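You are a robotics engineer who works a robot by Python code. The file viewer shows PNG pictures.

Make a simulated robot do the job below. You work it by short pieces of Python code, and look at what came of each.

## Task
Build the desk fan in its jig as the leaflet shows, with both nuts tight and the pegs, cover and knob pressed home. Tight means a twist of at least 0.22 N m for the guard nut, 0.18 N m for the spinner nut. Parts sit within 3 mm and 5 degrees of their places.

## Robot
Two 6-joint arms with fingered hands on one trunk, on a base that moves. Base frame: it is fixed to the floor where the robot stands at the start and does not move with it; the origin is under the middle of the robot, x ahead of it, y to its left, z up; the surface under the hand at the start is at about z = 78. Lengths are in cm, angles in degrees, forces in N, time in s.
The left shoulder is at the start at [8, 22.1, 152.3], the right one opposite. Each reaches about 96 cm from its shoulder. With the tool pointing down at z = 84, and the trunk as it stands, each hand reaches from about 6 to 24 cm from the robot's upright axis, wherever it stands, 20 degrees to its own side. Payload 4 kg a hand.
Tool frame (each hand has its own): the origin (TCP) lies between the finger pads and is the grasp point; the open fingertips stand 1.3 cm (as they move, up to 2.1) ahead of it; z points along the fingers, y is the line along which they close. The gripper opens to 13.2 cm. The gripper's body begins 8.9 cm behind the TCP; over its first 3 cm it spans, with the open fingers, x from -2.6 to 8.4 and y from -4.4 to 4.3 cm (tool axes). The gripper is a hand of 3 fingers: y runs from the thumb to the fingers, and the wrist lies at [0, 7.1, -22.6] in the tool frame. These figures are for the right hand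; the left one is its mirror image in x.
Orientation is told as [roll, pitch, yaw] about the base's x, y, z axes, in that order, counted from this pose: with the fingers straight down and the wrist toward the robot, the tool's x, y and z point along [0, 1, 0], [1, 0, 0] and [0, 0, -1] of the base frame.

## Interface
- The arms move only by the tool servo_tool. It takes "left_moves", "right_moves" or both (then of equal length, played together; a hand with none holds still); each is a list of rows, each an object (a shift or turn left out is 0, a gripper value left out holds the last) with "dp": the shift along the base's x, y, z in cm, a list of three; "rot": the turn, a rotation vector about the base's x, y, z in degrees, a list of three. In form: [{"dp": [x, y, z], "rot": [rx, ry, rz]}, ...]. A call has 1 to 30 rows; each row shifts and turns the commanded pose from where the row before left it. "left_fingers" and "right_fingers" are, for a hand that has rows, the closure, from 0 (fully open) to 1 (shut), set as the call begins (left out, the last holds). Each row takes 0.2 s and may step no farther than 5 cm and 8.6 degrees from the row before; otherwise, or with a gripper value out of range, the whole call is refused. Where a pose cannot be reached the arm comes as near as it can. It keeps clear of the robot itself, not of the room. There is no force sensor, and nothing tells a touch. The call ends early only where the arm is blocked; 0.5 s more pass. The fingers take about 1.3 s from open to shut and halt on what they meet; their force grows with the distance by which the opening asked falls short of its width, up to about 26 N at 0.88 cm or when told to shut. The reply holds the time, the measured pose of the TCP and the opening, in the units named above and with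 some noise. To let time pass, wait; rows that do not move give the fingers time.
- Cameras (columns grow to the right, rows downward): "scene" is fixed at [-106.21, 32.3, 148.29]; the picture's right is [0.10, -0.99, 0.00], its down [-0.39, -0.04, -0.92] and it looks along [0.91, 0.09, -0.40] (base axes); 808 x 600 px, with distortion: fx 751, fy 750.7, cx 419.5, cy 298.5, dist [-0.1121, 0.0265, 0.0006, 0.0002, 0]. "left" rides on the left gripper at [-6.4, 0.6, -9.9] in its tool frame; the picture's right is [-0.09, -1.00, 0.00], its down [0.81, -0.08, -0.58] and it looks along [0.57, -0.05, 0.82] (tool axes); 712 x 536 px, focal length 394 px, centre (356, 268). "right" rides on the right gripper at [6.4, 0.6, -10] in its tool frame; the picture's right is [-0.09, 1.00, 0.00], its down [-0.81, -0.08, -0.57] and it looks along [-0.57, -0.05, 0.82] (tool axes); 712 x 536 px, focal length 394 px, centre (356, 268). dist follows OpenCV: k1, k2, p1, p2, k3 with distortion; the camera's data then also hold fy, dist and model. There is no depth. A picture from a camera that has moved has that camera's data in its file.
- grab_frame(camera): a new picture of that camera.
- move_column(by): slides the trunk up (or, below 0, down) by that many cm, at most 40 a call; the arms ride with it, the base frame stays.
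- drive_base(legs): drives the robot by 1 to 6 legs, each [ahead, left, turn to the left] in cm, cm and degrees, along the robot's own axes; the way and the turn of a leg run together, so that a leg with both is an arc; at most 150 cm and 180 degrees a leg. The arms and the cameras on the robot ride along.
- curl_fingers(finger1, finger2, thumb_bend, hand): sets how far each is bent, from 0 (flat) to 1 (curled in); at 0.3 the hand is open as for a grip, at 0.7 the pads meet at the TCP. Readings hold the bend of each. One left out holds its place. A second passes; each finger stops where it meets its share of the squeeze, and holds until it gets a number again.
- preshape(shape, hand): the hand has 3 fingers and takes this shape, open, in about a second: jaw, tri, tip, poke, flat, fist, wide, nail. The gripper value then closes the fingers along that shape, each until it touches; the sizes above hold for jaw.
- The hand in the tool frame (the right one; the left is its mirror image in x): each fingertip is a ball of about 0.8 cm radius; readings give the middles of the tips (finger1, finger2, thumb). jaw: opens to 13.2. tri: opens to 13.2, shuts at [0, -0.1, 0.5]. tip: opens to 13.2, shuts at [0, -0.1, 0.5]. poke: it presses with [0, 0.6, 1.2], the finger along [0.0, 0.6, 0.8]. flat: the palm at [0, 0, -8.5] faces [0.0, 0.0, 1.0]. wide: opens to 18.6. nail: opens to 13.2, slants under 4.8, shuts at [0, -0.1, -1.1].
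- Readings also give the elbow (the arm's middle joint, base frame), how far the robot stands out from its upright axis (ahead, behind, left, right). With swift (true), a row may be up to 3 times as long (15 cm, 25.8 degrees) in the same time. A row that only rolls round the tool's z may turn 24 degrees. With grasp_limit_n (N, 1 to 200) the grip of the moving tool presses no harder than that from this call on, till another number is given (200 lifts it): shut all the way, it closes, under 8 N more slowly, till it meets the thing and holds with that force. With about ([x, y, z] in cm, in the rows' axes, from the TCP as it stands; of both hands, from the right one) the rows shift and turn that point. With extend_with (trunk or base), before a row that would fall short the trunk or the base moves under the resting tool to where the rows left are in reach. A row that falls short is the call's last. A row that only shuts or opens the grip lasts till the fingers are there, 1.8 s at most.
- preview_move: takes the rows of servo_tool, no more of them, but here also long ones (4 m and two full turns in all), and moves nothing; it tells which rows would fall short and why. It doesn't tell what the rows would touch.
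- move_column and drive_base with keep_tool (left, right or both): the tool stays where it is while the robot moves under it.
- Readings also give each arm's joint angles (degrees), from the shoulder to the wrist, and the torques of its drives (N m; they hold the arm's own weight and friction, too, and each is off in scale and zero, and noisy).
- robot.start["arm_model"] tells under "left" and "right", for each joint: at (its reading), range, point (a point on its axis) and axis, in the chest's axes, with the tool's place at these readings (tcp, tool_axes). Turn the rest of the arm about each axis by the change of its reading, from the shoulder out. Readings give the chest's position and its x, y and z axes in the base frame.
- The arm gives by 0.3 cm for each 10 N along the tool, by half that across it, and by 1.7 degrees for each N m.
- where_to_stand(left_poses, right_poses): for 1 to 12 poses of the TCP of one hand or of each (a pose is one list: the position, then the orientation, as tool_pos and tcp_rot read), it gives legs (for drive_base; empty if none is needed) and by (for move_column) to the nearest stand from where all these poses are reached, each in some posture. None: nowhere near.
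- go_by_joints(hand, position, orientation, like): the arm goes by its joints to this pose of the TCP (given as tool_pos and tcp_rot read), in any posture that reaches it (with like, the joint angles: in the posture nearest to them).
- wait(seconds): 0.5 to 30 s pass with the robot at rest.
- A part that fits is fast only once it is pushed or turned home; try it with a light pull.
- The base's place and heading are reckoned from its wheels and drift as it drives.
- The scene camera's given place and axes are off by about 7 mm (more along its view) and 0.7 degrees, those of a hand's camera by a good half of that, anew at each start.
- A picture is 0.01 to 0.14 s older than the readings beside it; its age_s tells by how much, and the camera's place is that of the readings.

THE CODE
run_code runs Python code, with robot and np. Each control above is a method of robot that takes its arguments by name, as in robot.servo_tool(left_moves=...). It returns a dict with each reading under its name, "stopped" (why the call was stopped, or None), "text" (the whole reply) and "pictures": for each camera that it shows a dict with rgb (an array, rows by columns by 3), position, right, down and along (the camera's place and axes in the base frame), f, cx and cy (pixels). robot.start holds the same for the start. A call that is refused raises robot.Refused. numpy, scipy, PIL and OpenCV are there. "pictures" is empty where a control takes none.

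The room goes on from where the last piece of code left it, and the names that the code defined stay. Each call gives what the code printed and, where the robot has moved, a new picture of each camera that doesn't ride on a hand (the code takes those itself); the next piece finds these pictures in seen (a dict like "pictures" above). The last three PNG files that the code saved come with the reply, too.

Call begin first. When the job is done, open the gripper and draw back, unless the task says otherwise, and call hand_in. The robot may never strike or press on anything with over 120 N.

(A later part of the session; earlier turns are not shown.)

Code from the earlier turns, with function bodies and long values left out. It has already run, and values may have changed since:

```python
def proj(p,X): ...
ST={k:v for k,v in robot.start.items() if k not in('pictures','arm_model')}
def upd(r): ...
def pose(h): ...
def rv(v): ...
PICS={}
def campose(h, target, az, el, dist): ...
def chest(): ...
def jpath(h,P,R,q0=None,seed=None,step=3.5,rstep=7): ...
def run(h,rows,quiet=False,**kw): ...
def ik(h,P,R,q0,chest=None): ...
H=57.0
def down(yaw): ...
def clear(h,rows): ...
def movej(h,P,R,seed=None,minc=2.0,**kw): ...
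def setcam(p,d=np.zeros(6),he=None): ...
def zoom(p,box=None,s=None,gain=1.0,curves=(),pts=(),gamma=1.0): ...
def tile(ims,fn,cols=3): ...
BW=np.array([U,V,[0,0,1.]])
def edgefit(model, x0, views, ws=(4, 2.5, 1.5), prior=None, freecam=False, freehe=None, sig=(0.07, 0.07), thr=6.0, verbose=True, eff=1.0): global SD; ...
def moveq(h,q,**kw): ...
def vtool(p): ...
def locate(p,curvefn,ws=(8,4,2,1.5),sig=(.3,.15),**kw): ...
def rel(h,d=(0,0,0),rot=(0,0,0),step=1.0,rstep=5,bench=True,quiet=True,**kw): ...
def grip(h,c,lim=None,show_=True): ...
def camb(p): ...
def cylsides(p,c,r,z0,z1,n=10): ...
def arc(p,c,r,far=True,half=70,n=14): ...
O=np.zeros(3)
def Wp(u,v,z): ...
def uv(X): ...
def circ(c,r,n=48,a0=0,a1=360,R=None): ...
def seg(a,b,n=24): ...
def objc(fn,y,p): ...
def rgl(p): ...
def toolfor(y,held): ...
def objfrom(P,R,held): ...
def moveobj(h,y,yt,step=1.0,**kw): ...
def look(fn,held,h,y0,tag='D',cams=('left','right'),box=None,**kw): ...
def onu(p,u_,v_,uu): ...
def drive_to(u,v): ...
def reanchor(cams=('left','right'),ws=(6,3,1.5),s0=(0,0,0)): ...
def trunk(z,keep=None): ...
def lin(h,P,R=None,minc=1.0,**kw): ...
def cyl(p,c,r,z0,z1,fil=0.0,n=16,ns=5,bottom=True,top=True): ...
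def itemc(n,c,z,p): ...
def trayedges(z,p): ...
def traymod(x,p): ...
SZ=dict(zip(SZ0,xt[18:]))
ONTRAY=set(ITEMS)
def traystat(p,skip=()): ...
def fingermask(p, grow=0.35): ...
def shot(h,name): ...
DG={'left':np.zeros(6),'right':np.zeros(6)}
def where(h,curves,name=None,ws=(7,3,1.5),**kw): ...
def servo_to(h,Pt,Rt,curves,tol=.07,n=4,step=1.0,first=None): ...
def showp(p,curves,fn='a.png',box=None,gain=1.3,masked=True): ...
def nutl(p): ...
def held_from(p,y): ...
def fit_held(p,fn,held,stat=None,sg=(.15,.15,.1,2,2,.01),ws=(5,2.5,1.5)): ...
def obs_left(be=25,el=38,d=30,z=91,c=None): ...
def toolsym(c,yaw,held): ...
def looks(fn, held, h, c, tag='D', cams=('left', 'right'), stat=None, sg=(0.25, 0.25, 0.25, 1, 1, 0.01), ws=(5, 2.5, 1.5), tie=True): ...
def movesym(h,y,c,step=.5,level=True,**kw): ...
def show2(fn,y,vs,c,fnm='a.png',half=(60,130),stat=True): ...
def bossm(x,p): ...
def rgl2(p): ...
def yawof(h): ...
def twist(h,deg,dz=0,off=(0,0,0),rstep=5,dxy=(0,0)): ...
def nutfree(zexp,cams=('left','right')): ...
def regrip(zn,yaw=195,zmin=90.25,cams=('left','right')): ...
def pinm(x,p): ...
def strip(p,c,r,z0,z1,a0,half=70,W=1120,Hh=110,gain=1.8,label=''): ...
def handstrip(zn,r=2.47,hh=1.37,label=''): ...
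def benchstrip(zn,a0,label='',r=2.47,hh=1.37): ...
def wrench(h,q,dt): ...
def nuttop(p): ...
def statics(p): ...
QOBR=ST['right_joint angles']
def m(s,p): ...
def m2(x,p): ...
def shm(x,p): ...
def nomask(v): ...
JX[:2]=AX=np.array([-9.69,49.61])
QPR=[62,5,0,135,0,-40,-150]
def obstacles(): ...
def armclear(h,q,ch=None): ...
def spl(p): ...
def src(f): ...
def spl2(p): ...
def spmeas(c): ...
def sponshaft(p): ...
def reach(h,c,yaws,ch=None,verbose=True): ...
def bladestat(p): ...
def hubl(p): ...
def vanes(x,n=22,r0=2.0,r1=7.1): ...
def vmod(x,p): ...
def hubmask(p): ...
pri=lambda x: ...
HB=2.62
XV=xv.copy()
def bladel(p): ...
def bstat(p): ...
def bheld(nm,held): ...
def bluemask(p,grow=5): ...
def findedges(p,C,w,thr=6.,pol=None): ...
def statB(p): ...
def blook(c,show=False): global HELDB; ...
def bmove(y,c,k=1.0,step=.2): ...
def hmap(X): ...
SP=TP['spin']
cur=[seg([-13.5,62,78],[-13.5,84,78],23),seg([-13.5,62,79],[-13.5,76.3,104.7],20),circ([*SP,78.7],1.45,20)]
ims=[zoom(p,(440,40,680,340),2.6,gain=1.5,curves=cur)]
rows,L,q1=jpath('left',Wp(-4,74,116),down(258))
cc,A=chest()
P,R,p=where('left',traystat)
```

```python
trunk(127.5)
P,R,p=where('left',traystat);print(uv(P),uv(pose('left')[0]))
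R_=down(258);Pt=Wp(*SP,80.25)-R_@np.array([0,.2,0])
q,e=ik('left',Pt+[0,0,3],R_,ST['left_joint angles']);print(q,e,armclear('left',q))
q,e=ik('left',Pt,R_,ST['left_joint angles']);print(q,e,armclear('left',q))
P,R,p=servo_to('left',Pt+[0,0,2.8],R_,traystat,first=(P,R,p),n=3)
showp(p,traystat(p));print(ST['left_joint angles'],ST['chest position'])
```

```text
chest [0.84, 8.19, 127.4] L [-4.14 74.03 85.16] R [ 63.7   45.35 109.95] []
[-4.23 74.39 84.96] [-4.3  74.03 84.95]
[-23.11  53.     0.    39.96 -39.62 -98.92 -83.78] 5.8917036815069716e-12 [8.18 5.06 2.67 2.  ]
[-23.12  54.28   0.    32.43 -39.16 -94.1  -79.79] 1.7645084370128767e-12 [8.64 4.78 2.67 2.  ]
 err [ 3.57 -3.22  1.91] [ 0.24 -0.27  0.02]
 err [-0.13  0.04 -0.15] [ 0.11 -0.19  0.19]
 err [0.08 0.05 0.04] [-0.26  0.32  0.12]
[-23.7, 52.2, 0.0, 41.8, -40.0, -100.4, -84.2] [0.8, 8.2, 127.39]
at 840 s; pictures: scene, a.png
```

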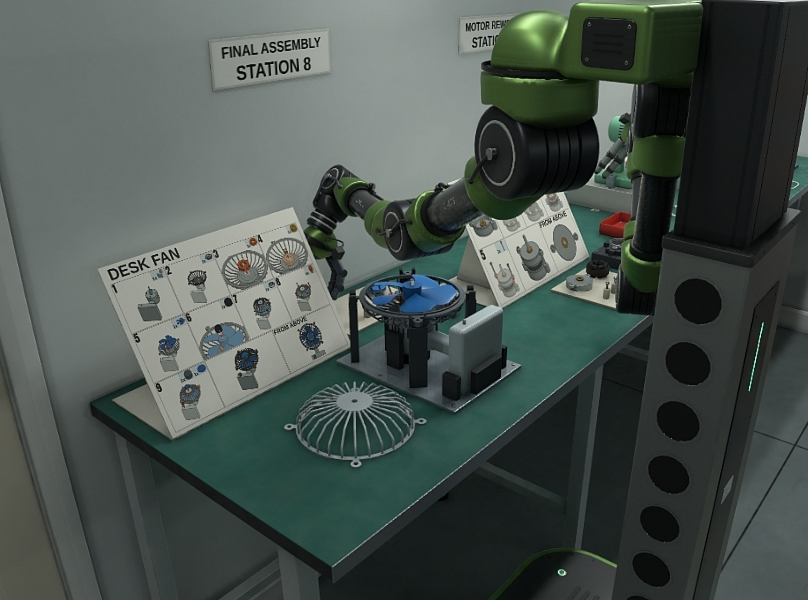

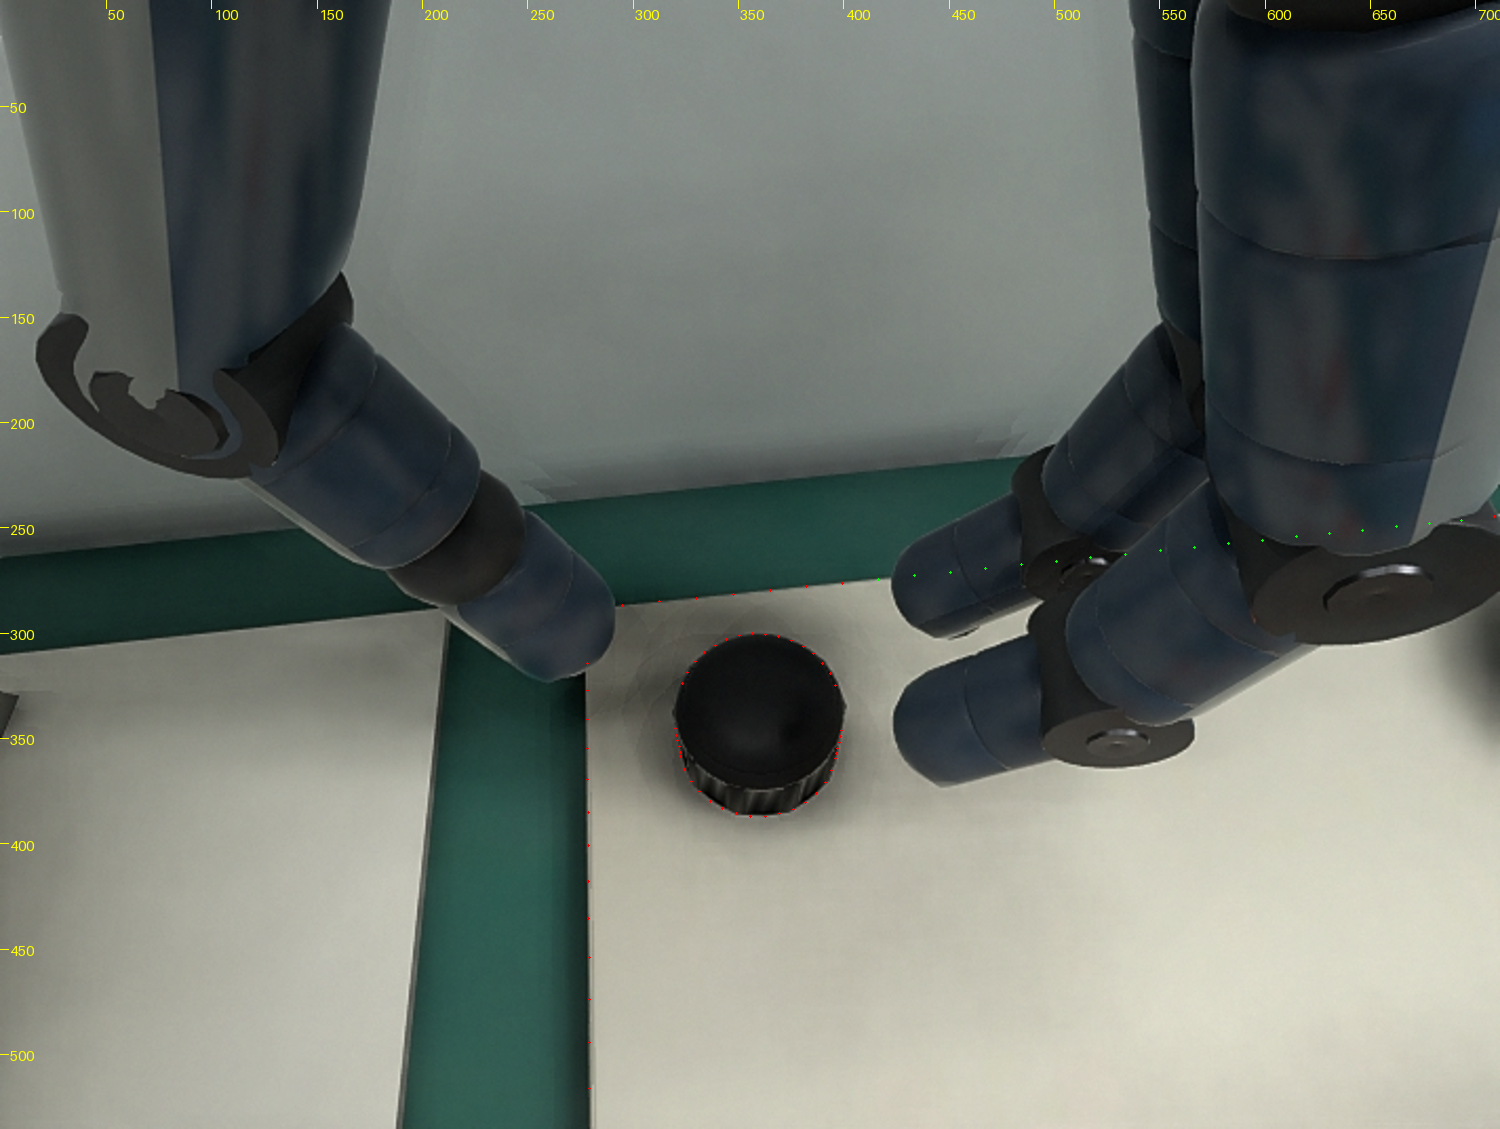

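```python
def spinm(x,p):
    c=x[:2];r=x[2];return [arc(p,[*c,SZ['zt']],r,False,70,20),arc(p,[*c,x[3]],r,False,70,20),arc(p,[*c,x[3]],r,True,80,24)]
xs=edgefit(spinm,[*SP,1.46,80.1],[p],ws=(3,2,1.5),thr=3);print(xs)
zoom(p,(305,285,415,400),7,gain=2.5,gamma=.7,curves=[np.concatenate(spinm(xs,p))]).save('b.png')
psp0=p
P,R,p=servo_to('left',Pt,R_,traystat,first=(P,R,p),n=3,step=.5)
showp(p,traystat(p),box=(200,200,520,420));print(ST['left_joint angles'],ST['chest position'])
```

```text
n [64] med [0.17]
[-7.59 77.55  1.43 80.01]
 err [0.08 0.05 2.84] [-0.26  0.32  0.12]
 err [-0.06 -0.11  0.07] [ 0.04 -0.02  0.12]
 err [ 0.06 -0.06 -0.01] [ 0.13  0.04 -0.4 ]
[-23.7, 51.9, 0.0, 37.6, -39.5, -96.4, -81.6] [0.8, 8.2, 127.39]
at 843 s; pictures: scene, b.png, a.png
```

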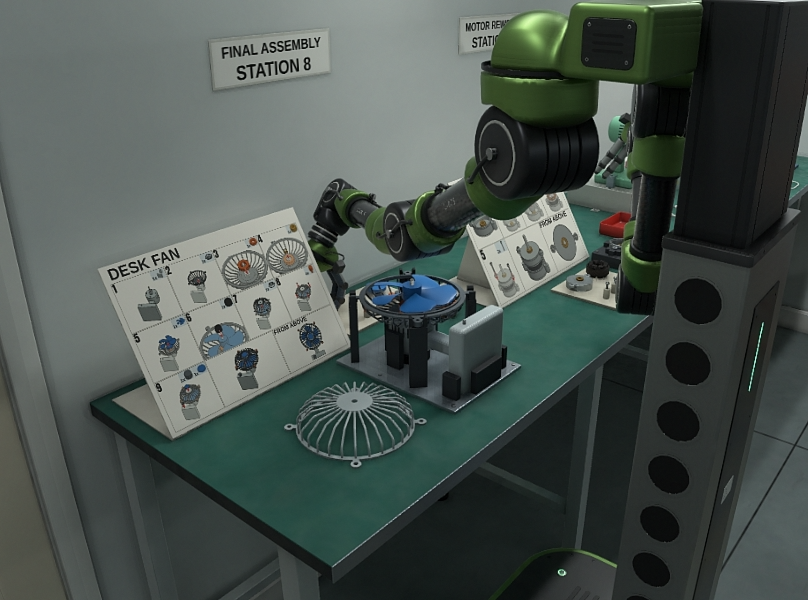

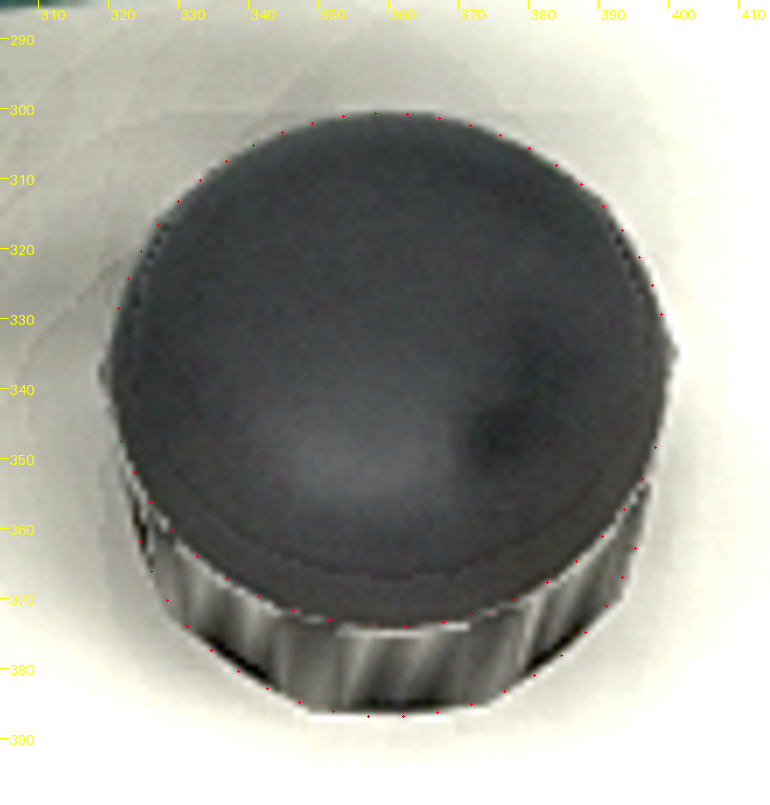

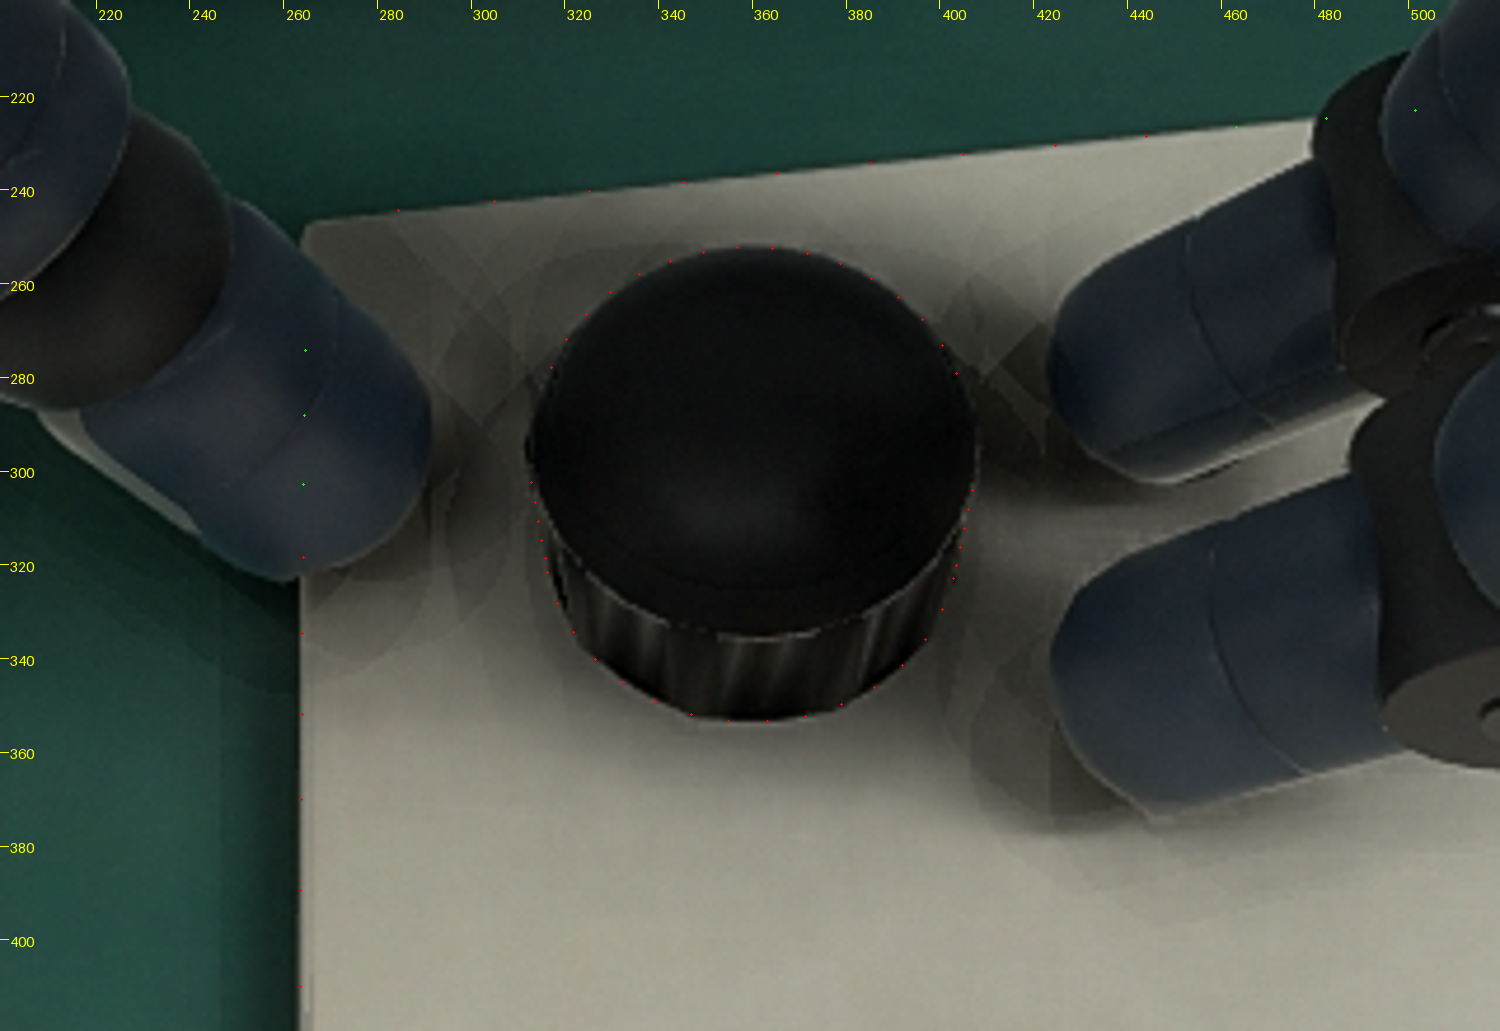

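```python
SNH=1.34;SNR=1.44
def spinl(p): return [arc(p,[0,0,0],SNR,False,70,20),arc(p,[0,0,SNH],SNR,False,70,20),arc(p,[0,0,SNH],SNR,True,75,24)]
grip('left',1,7)
ONTRAY.discard('spin')
P,R,p=where('left',traystat);print(uv(P))
HS=held_from(p,np.r_[xs[:2],SZ['zt'],0,0,0]);print(HS[0])
rel('left',(0,0,2.0),step=.5)
p=shot('left','sn1');p['d']=np.zeros(6);setcam(p,p['d'])
HS,y=fit_held(p,spinl,HS,sg=(.2,.2,.06,4,4,.01),ws=(6,3,1.5))
tile([zoom(p,(280,225,440,385),4.8,gain=2.2,gamma=.8,curves=[np.concatenate(objc(spinl,y,p))])],'a.png',2)
```

```text
grip 1 open 2.21 [0.64, 0.62, 0.63] [[-1.18, 1.79, 0.53], [1.26, 1.98, 0.61], [-0.01, -1.99, 0.38]]
[-7.67 77.29 80.58]
[0.27 0.02 1.91]
n [38] med [0.22]
held [0.25 0.21 1.84] axis [ -1.92   0.25 -57.27] pose [-7.36 77.29 80.64  1.82 -0.13  0.14]
at 847 s; pictures: scene, a.png
```

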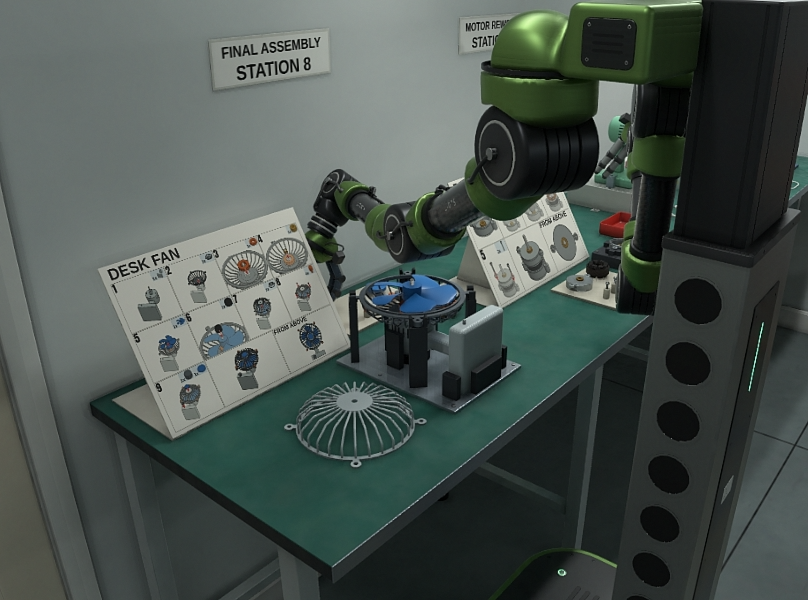

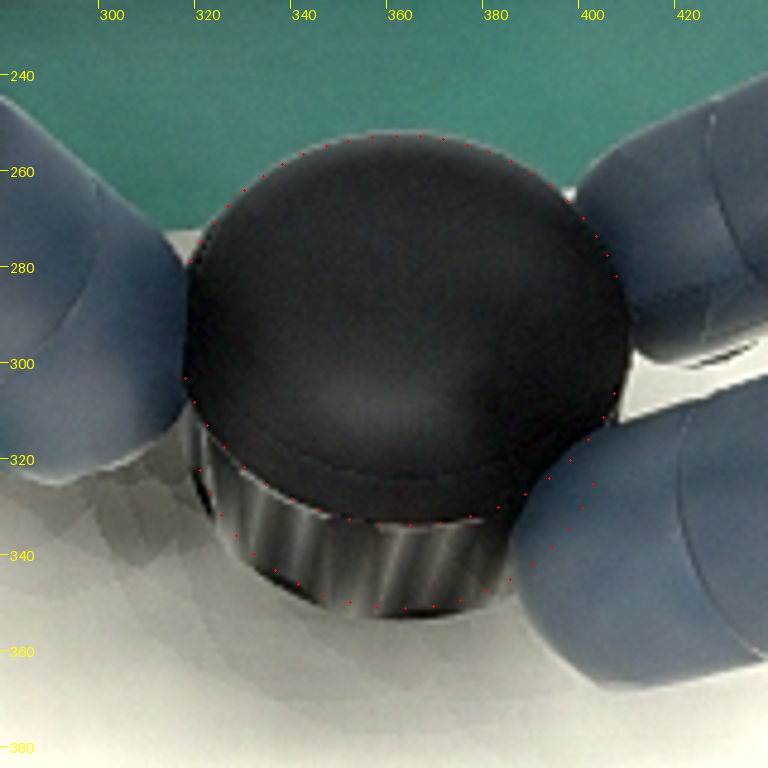

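```python
DG['left']=np.zeros(6)
HS,y=fit_held(p,spinl,(np.array([.03,.2,1.58]),HS[1]),sg=(.2,.2,.05,4,4,.01),ws=(4,2,1.5))
zoom(p,(280,225,440,385),4.8,gain=2.2,gamma=.8,curves=[np.concatenate(objc(spinl,y,p))]).save('a.png')
rel('left',(3.4,-3,2.5),step=1.2)
trunk(158)
P_,R_=toolsym([*AX,99],235,HS)
rows,L,q1=jpath('left',P_+[0,0,3],R_,step=2.5,rstep=4);print(q1,clear('left',rows),len(rows))
run('left',rows,True)
lin('left',P_,R_,step=1.5)
Pr,Rr=campose('right',Wp(*AX,91),156+H-90,36,34)
rows,L,q1=jpath('right',Pr,Rr,seed=QOBR);print(uv(Pr),q1,clear('right',rows),len(rows))
run('right',rows,True)
p=shot('left','sn2');p['d']=np.zeros(6);setcam(p,p['d'])
H2,y=fit_held(p,spinl,HS,sg=(.2,.2,.05,4,4,.01),ws=(4,2,1.5))
```

```text
n [40] med [0.17]
held [0.02 0.24 1.57] axis [  0.83   0.06 -57.29] pose [-7.38 77.06 80.91 -0.91  0.28  0.14]
chest [0.94, 8.29, 157.64] L [ -4.52  74.19 115.26] R [ 63.78  45.45 140.33] []
[ -36.3     0.05    0.    106.31  -40.92 -102.18  -99.5 ] (np.float64(7.0), array([ -7.7 ,  49.55, 103.02])) 12
[  6.92  42.25 103.63] [ -19.35  -30.51    0.    129.26  -15.91  -56.09 -130.61] (np.float64(9.1), array([ 23.44,  61.56, 115.15])) 26
n [40] med [0.22]
held [0.02 0.22 1.52] axis [  0.09   0.54 -57.3 ] pose [ -9.73  49.7   99.08   1.11   0.01 -22.3 ]
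at 864 s; pictures: scene, a.png
```

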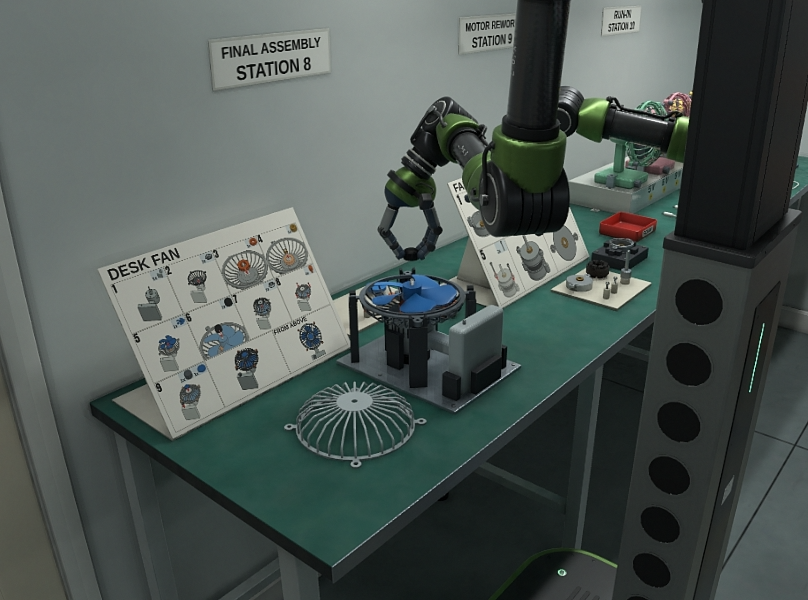

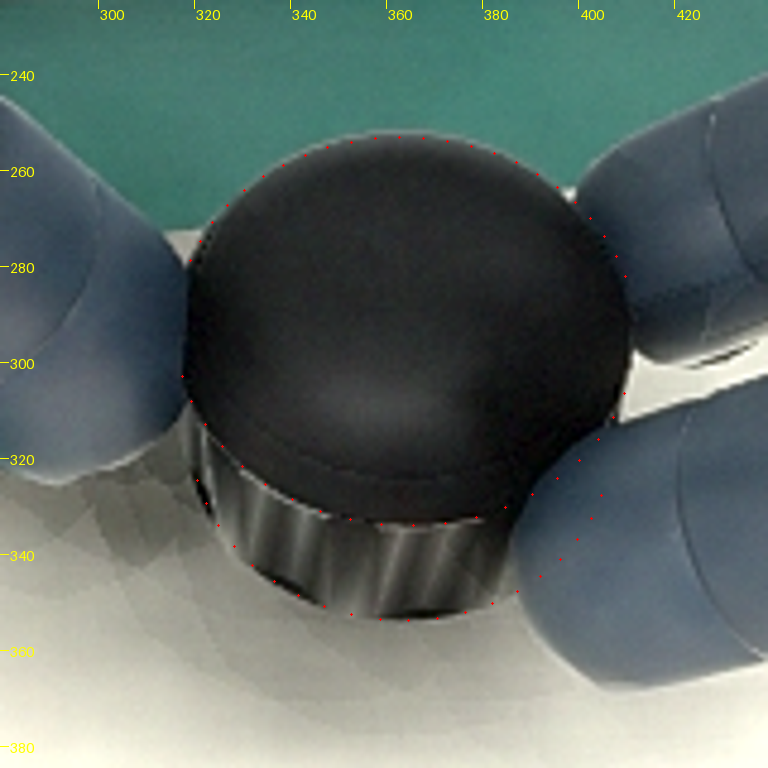

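```python
reach('left',[*AX,96.3],range(150,300,15),158)
HS=(np.array([.02,.23,1.55]),HS[1])
def statC(p): return statB(p)+[arc(p,[*AX,93.78],1.81,False,100,30)]
P_,R_=toolsym([*AX,96.3],200,HS)
lin('left',P_,R_,step=1,rstep=5)
y,vs=looks(spinl,HS,'left',[*AX,96.3],stat=statC,sg=(.15,.15,.15,1.5,1.5,.01))
print(held_from(vs[0],y)[0])
show2(spinl,y,vs,[*AX,96],half=(45,90))
```

```text
165 [ -29.   -9.    0.  103.  -10.  -55. -164.] margin 8.0 clear [30.2 22.1 19.5  9. ]
  180 [ -32.   -8.    0.  102.  -22.  -60. -144.] margin 28.0 clear [29.7 21.7 19.5  9. ]
  195 [ -34.   -6.    0.  100.  -31.  -68. -126.] margin 46.0 clear [28.9 21.2 19.5  9. ]
  210 [ -36.   -4.    0.   98.  -37.  -77. -112.] margin 38.0 clear [28.  20.7 19.5  9. ]
  225 [-37.  -1.   0.  95. -39. -87. -99.] margin 28.0 clear [27.1 20.2 19.5  9. ]
  240 [-37.   1.   0.  92. -40. -96. -88.] margin 19.0 clear [26.3 19.9 19.4  9. ]
  255 [ -36.    4.    0.   89.  -38. -105.  -76.] margin 10.0 clear [25.6 19.8 19.2  9. ]
  270 [ -35.    7.    0.   86.  -35. -113.  -64.] margin 2.0 clear [25.2 19.8 19.   9. ]
part [-9.6  49.45 96.36] off [ 0.09 -0.16  0.06] lean [-0.52 -0.82] | by hand [ 0.11 -0.17 -0.  ] sd [0.01 0.01 0.01]
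[0.   0.21 1.49]
at 867 s; pictures: scene, a.png
```

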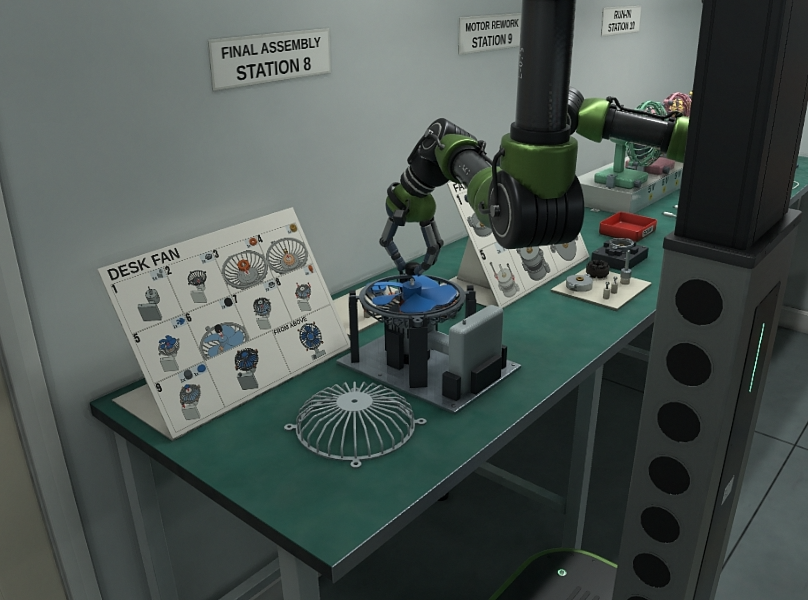

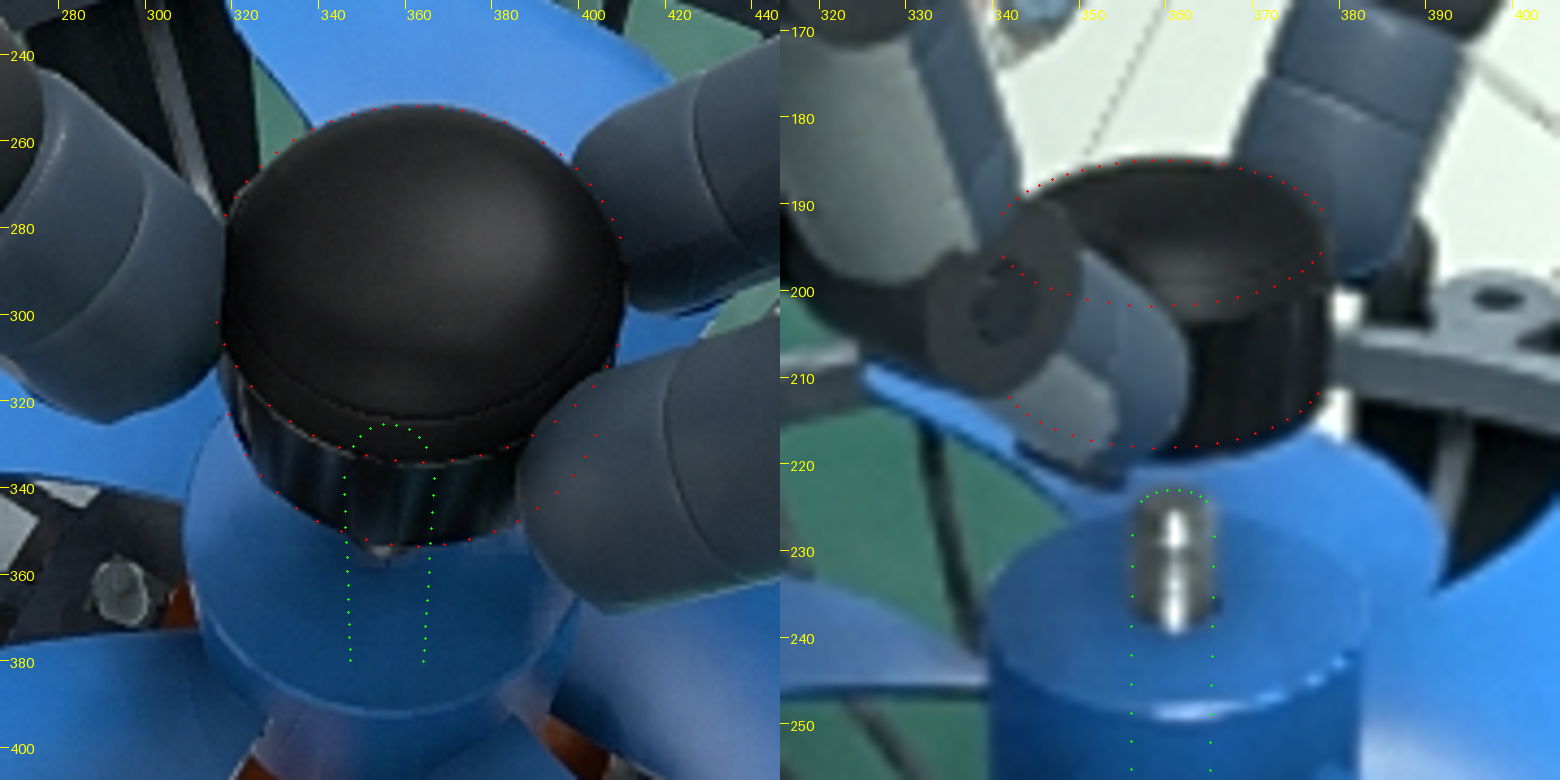

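```python
def spinl(p):
    c=camb(p);L=[arc(p,[0,0,0],SNR,False,70,20),arc(p,[0,0,SNH],SNR,False,70,20)]+cylsides(p,[0,0],SNR,.15,SNH-.15,6)
    return L+([arc(p,[0,0,SNH],SNR,True,75,24)] if np.linalg.norm(c)<20 else [])
def slook(c,**kw):
    global HS
    y,vs=looks(spinl,HS,'left',c,stat=statC,sg=(.12,.12,.12,1.5,1.5,.01),ws=(4,2,1.5),**kw)
    hd=held_from(vs[0],y);print('   held',hd[0],hd[1][:2,2]*57.3,ST['left_opening']);return y,vs,hd
HS=(np.array([.05,.22,1.6]),HS[1])
y,vs,hd=slook([*AX,96.3]);HS=(hd[0],HS[1])
c=[*AX,95.2]
for i in range(3):
    movesym('left',y,c,step=.3,level=False)
    y,vs,hd=slook(c)
    if np.linalg.norm(y[:2]-AX)<.04: break
show2(spinl,y,vs,[*AX,95.5],half=(40,80))
```

```text
part [-9.56 49.49 96.22] off [ 0.13 -0.12 -0.08] lean [-0.55 -0.98] | by hand [ 0.12 -0.16 -0.05] sd [0.01 0.01 0.01]
   held [0.07 0.19 1.63] [0.08 0.87] 2.23
part [-9.57 49.56 95.2 ] off [ 0.12 -0.05 -0.  ] lean [-1.67 -0.93] | by hand [ 0.09 -0.04 -0.01] sd [0.01 0.01 0.01]
   held [0.1  0.21 1.62] [-0.9  0.4] 2.23
part [-9.74 49.65 95.18] off [-0.05  0.04 -0.02] lean [-1.04 -0.98] | by hand [-0.07  0.05 -0.01] sd [0.01 0.01 0.01]
   held [0.09 0.2  1.63] [-0.32  0.68] 2.23
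part [-9.64 49.66 95.23] off [0.05 0.05 0.03] lean [-1.15 -1.12] | by hand [0.03 0.04 0.03] sd [0.01 0.01 0.01]
   held [0.09 0.2  1.63] [-0.46  0.83] 2.23
at 874 s; pictures: scene, a.png
```

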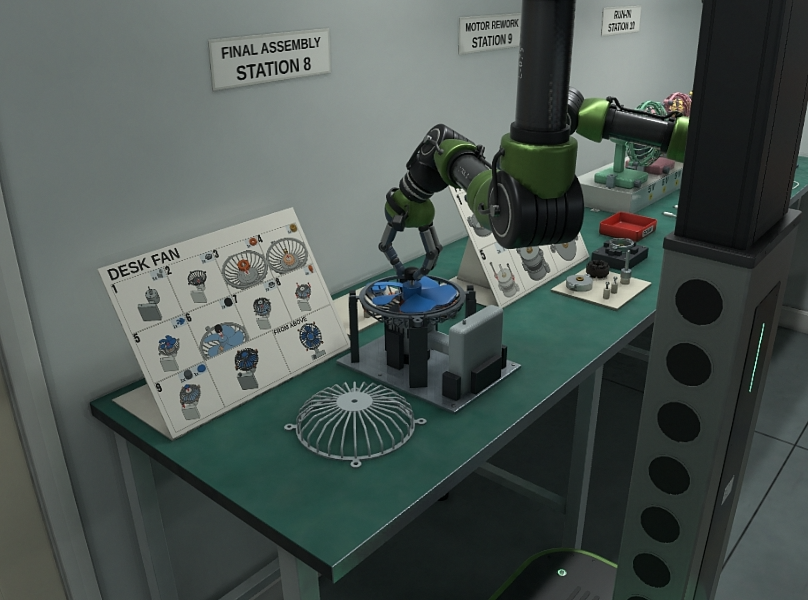

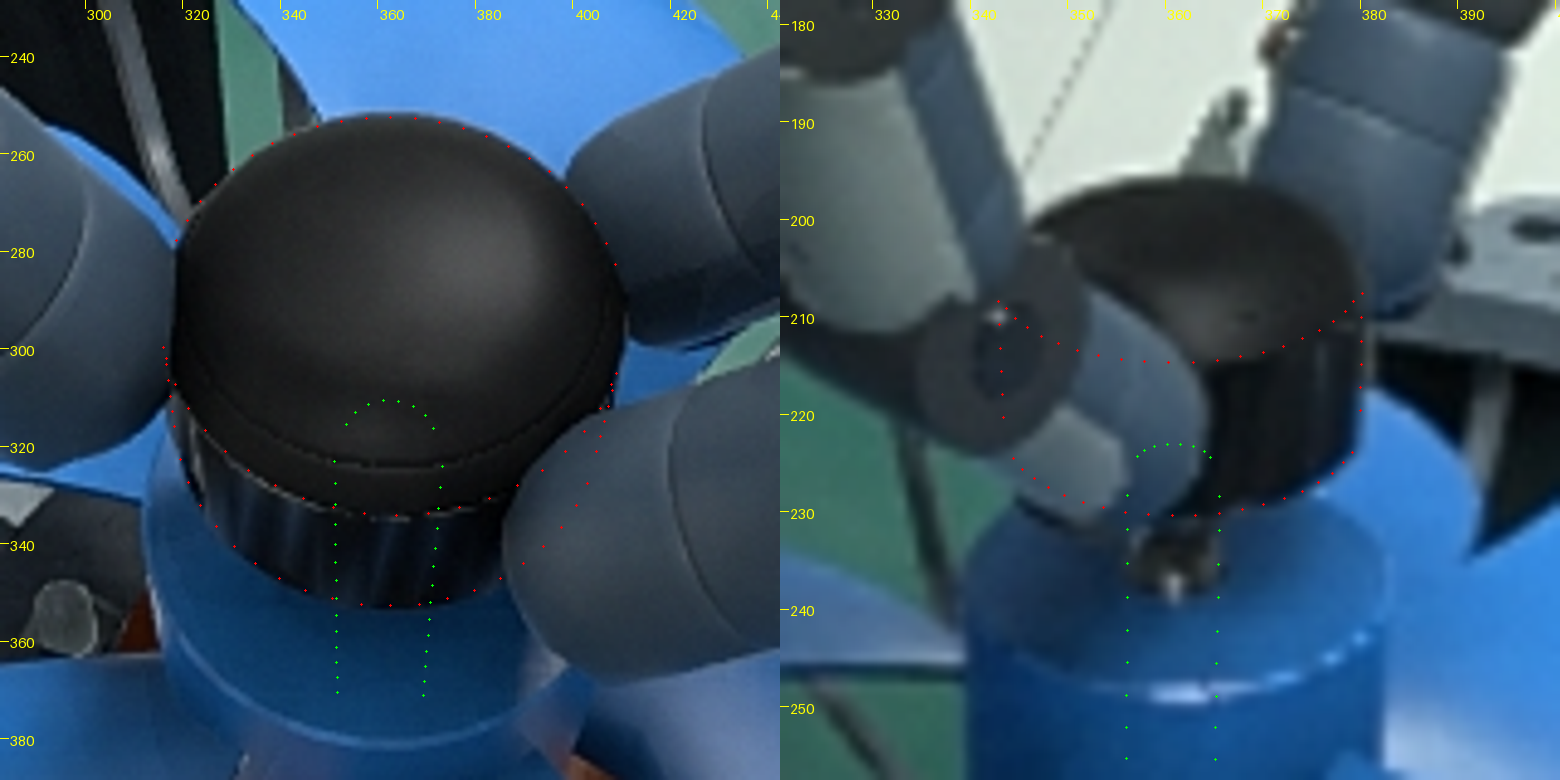

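```python
HS=hd
for z in [95.0,94.75,94.5,94.25]:
    c=[*AX,z]
    movesym('left',y,c,step=.12,level=(z==95.0))
    y,vs,hd=slook(c);print('   hand',uv(vtool(vs[0])[0]),uv(pose('left')[0]))
    if y[2]-z>.13: print('halt');break
show2(spinl,y,vs,[*AX,95.0],half=(40,80))
```

```text
part [-9.71 49.55 95.02] off [-0.02 -0.06  0.02] lean [-0.98  0.62] | by hand [-0.05 -0.03  0.01] sd [0.01 0.01 0.01]
   held [0.11 0.23 1.62] [-1.22 -0.15] 2.23
   hand [-9.89 49.76 96.64] [-9.97 49.75 96.56]
part [-9.59 49.64 94.74] off [ 0.1   0.03 -0.01] lean [-1.12  0.53] | by hand [ 0.06  0.05 -0.  ] sd [0.01 0.01 0.01]
   held [0.13 0.23 1.64] [-1.36 -0.17] 2.23
   hand [-9.78 49.84 96.37] [-9.87 49.78 96.44]
part [-9.68 49.58 94.43] off [ 0.01 -0.03 -0.07] lean [-1.9   0.56] | by hand [-0.05 -0.02 -0.07] sd [0.01 0.01 0.01]
   held [0.14 0.23 1.63] [-2.05 -0.43] 2.23
   hand [-9.89 49.77 96.06] [-10.03  49.71  96.06]
part [-9.66 49.61 94.31] off [ 0.03 -0.    0.06] lean [-1.88 -0.38] | by hand [-0.04 -0.01  0.05] sd [0.01 0.01 0.01]
   held [0.16 0.22 1.62] [-2.38  0.42] 2.26
   hand [-9.88 49.78 95.92] [-10.    49.63  95.87]
at 881 s; pictures: scene, a.png
```

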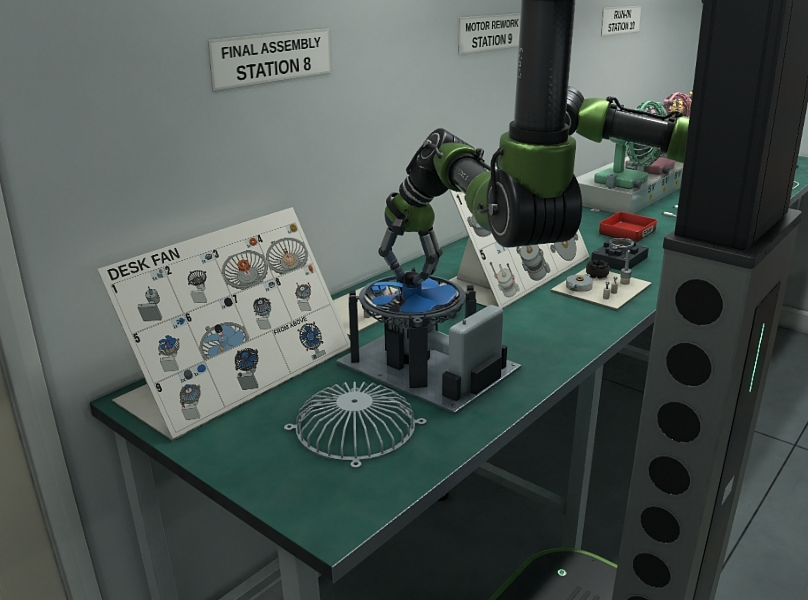

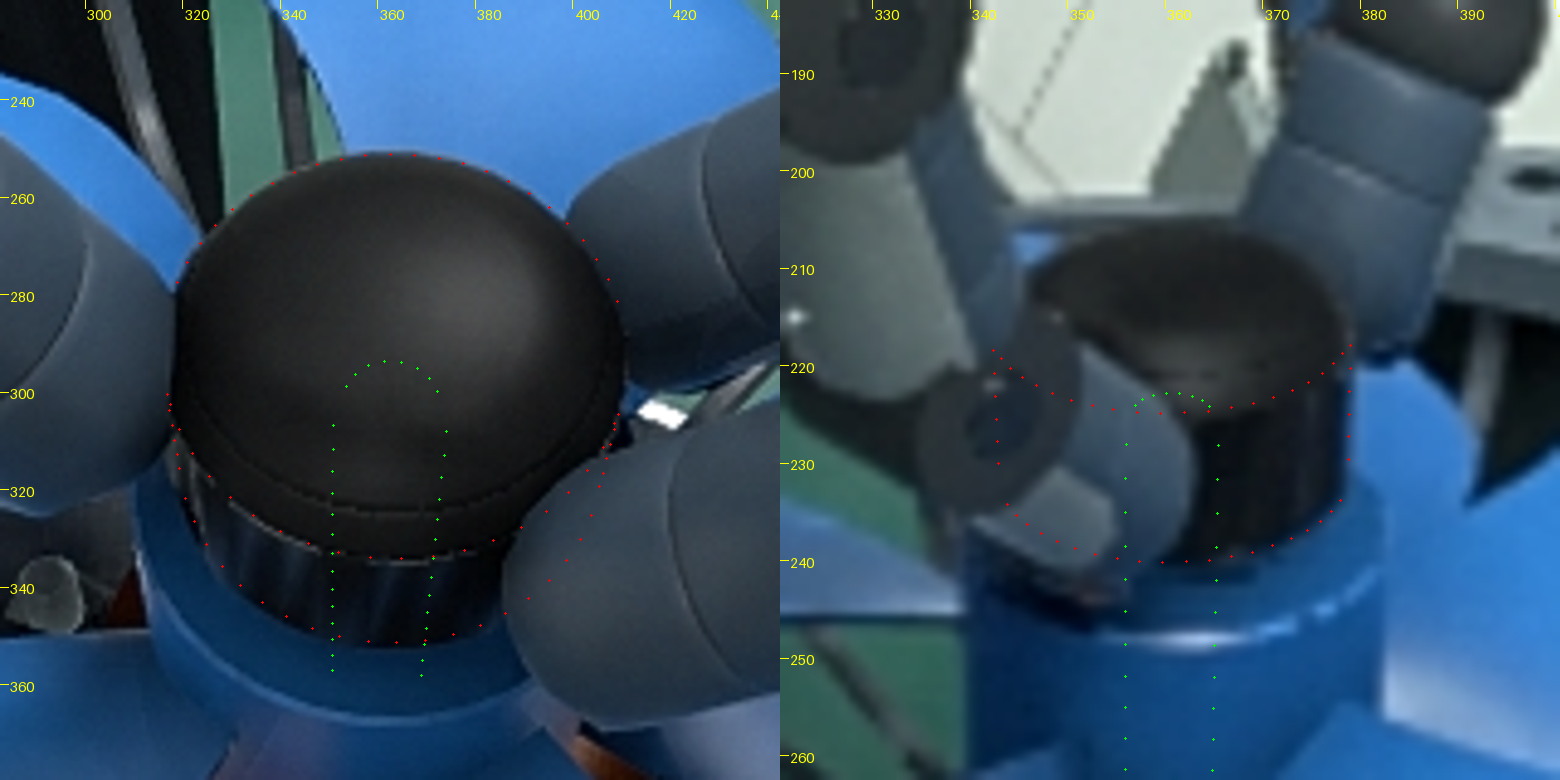

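```python
for dz in [-.15,-.15]:
    t0=np.array(ST['left_joint torques'])
    rel('left',(0,0,dz),step=.08)
    y,vs,hd=slook([*AX,94.2]);print('   hand',uv(vtool(vs[0])[0]),uv(pose('left')[0]),ST['left_joint torques'])
show2(spinl,y,vs,[*AX,95.0],half=(40,80))
```

```text
part [-9.65 49.6  94.3 ] off [ 0.04 -0.01  0.1 ] lean [-1.95 -0.26] | by hand [-0.04  0.    0.06] sd [0.01 0.01 0.01]
   held [0.16 0.23 1.6 ] [-2.38  0.24] 2.25
   hand [-9.88 49.79 95.89] [-10.    49.64  95.84] [0.29, 5.69, 0.45, 5.58, -0.46, 0.12, -0.02]
part [-9.65 49.6  94.3 ] off [ 0.04 -0.01  0.1 ] lean [-2.12 -0.26] | by hand [-0.03  0.02  0.02] sd [0.01 0.01 0.01]
   held [0.15 0.24 1.55] [-2.48  0.17] 2.25
   hand [-9.87 49.8  95.84] [-9.98 49.76 95.9 ] [0.2, 5.0, 0.33, 4.9, -0.33, 0.19, 0.05]
at 884 s; pictures: scene, a.png
```

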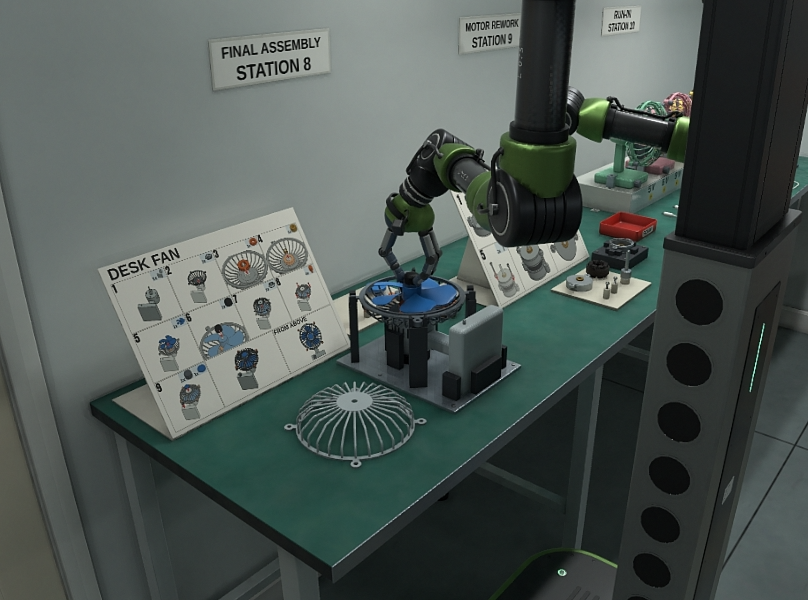

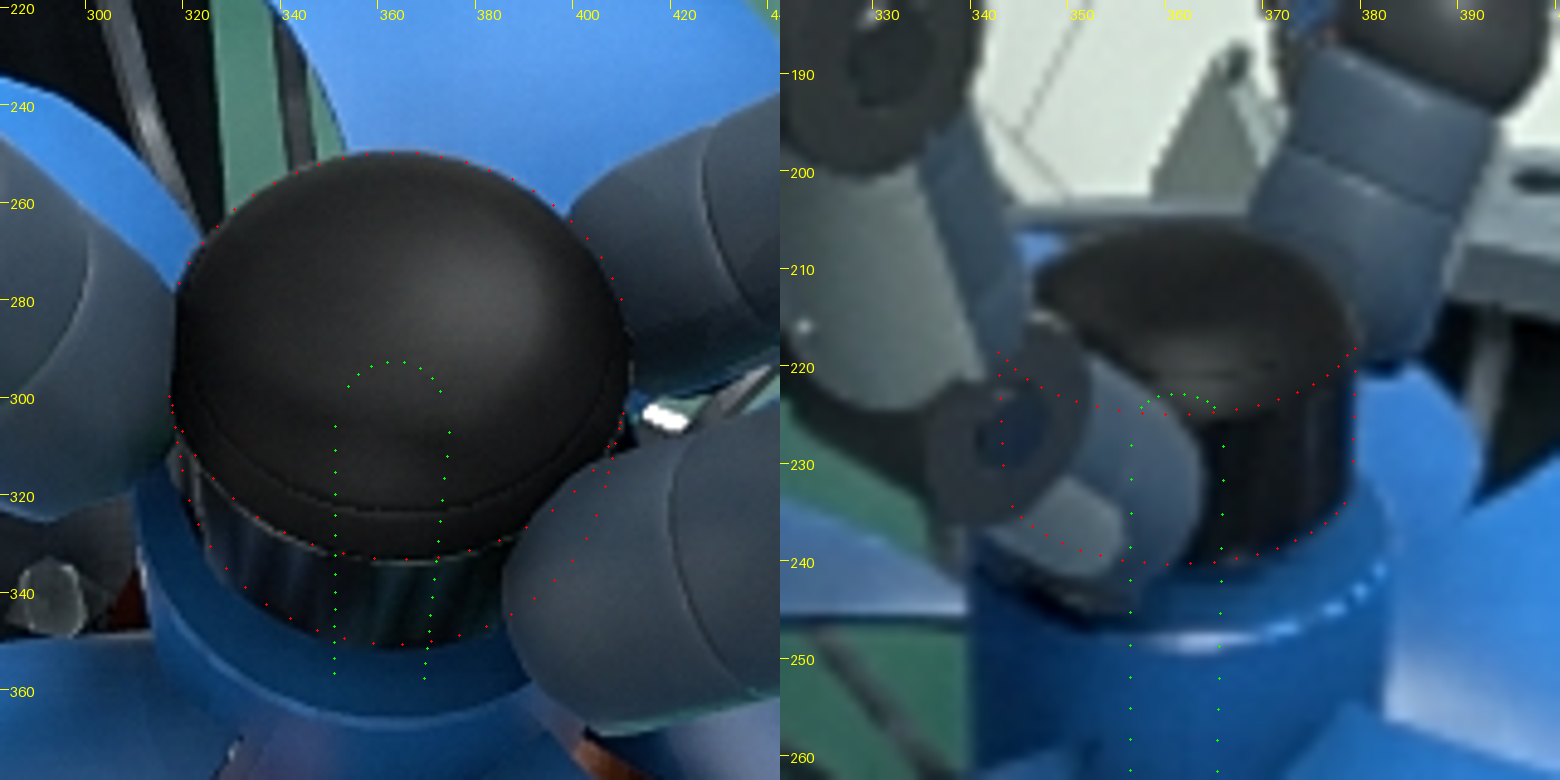

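```python
def spinz(z0=94.2,cams=('right',)):
    vs=[]
    for cam in cams:
        P,R,p=where(cam,statC);vs.append(p)
    y0=np.r_[AX,z0,0,0,0]
    y=edgefit(lambda y,p:objc(spinl,y,p)+statC(p),y0,vs,ws=(4,2,1.5),freecam=True,prior=lambda y:(y-y0)/(.04,.04,.3,.7,.7,.01),verbose=False)
    return y,vs
def bladeph(p,ph0):
    best=None
    for d in range(-36,36,6):
        y0=np.r_[AX,91.16,0,0,ph0+d];C=objc(bladel,y0,p)[2:]
        s=sum((findedges(p,c,2.5)[0]*findedges(p,c,2.5)[3]).sum() for c in C)
        bm=bluemask(p,0);inn=np.concatenate([(np.concatenate(vanes(XV,8,3,6.5)[0::2])*f+np.concatenate(vanes(XV,8,3,6.5)[1::2])*(1-f)) for f in(.12,.5,.88)])
        q=np.round(proj(p,((inn+[0,0,HB])@rv([0,0,ph0+d]).T+y0[:3])@BW+O)).astype(int);ok=(q[:,0]>0)&(q[:,0]<711)&(q[:,1]>0)&(q[:,1]<535)
        s=bm[q[ok,1],q[ok,0]].sum()+.3*s
        if best is None or s>best[0]: best=(s,y0)
    y0=best[1];y=edgefit(lambda y,p:objc(bladel,y,p),y0,[p],ws=(5,2.5,1.5),prior=lambda y:(y-y0)/(.03,.03,.05,.3,.3,6),verbose=False)
    return y[5]
rel('left',(0,0,.12),step=.12)
twist('left',-34,dz=-.03,off=(.08,.22,0),rstep=4)
y,vs,hd=slook([*AX,94.3]);print(ST['left_joint torques'],yawof('left'))
grip('left',1-4.0/13.2,7)
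y,vs=spinz(94.3,('left','right'));print(y,bladeph(vs[1],20))
show2(spinl,y,vs,[*AX,95.0],half=(40,80))
```

```text
part [-9.66 49.58 94.29] off [ 0.03 -0.03 -0.01] lean [-1.72  0.9 ] | by hand [-0.02  0.   -0.08] sd [0.01 0.01 0.01]
   held [0.14 0.22 1.56] [-2.59  0.25] 2.25
[-0.32, 4.25, 0.44, 5.69, 0.04, 0.11, 0.03] 166.0457361631783
grip 0.696969696969697 open 4.0 [0.58, 0.58, 0.58] [[-1.12, 2.82, 0.55], [1.18, 2.81, 0.55], [-0.01, -2.88, 0.42]]
[-9.7  49.61 94.3  -0.52 -1.    0.  ] 19.87767411079721
at 890 s; pictures: scene, a.png
```

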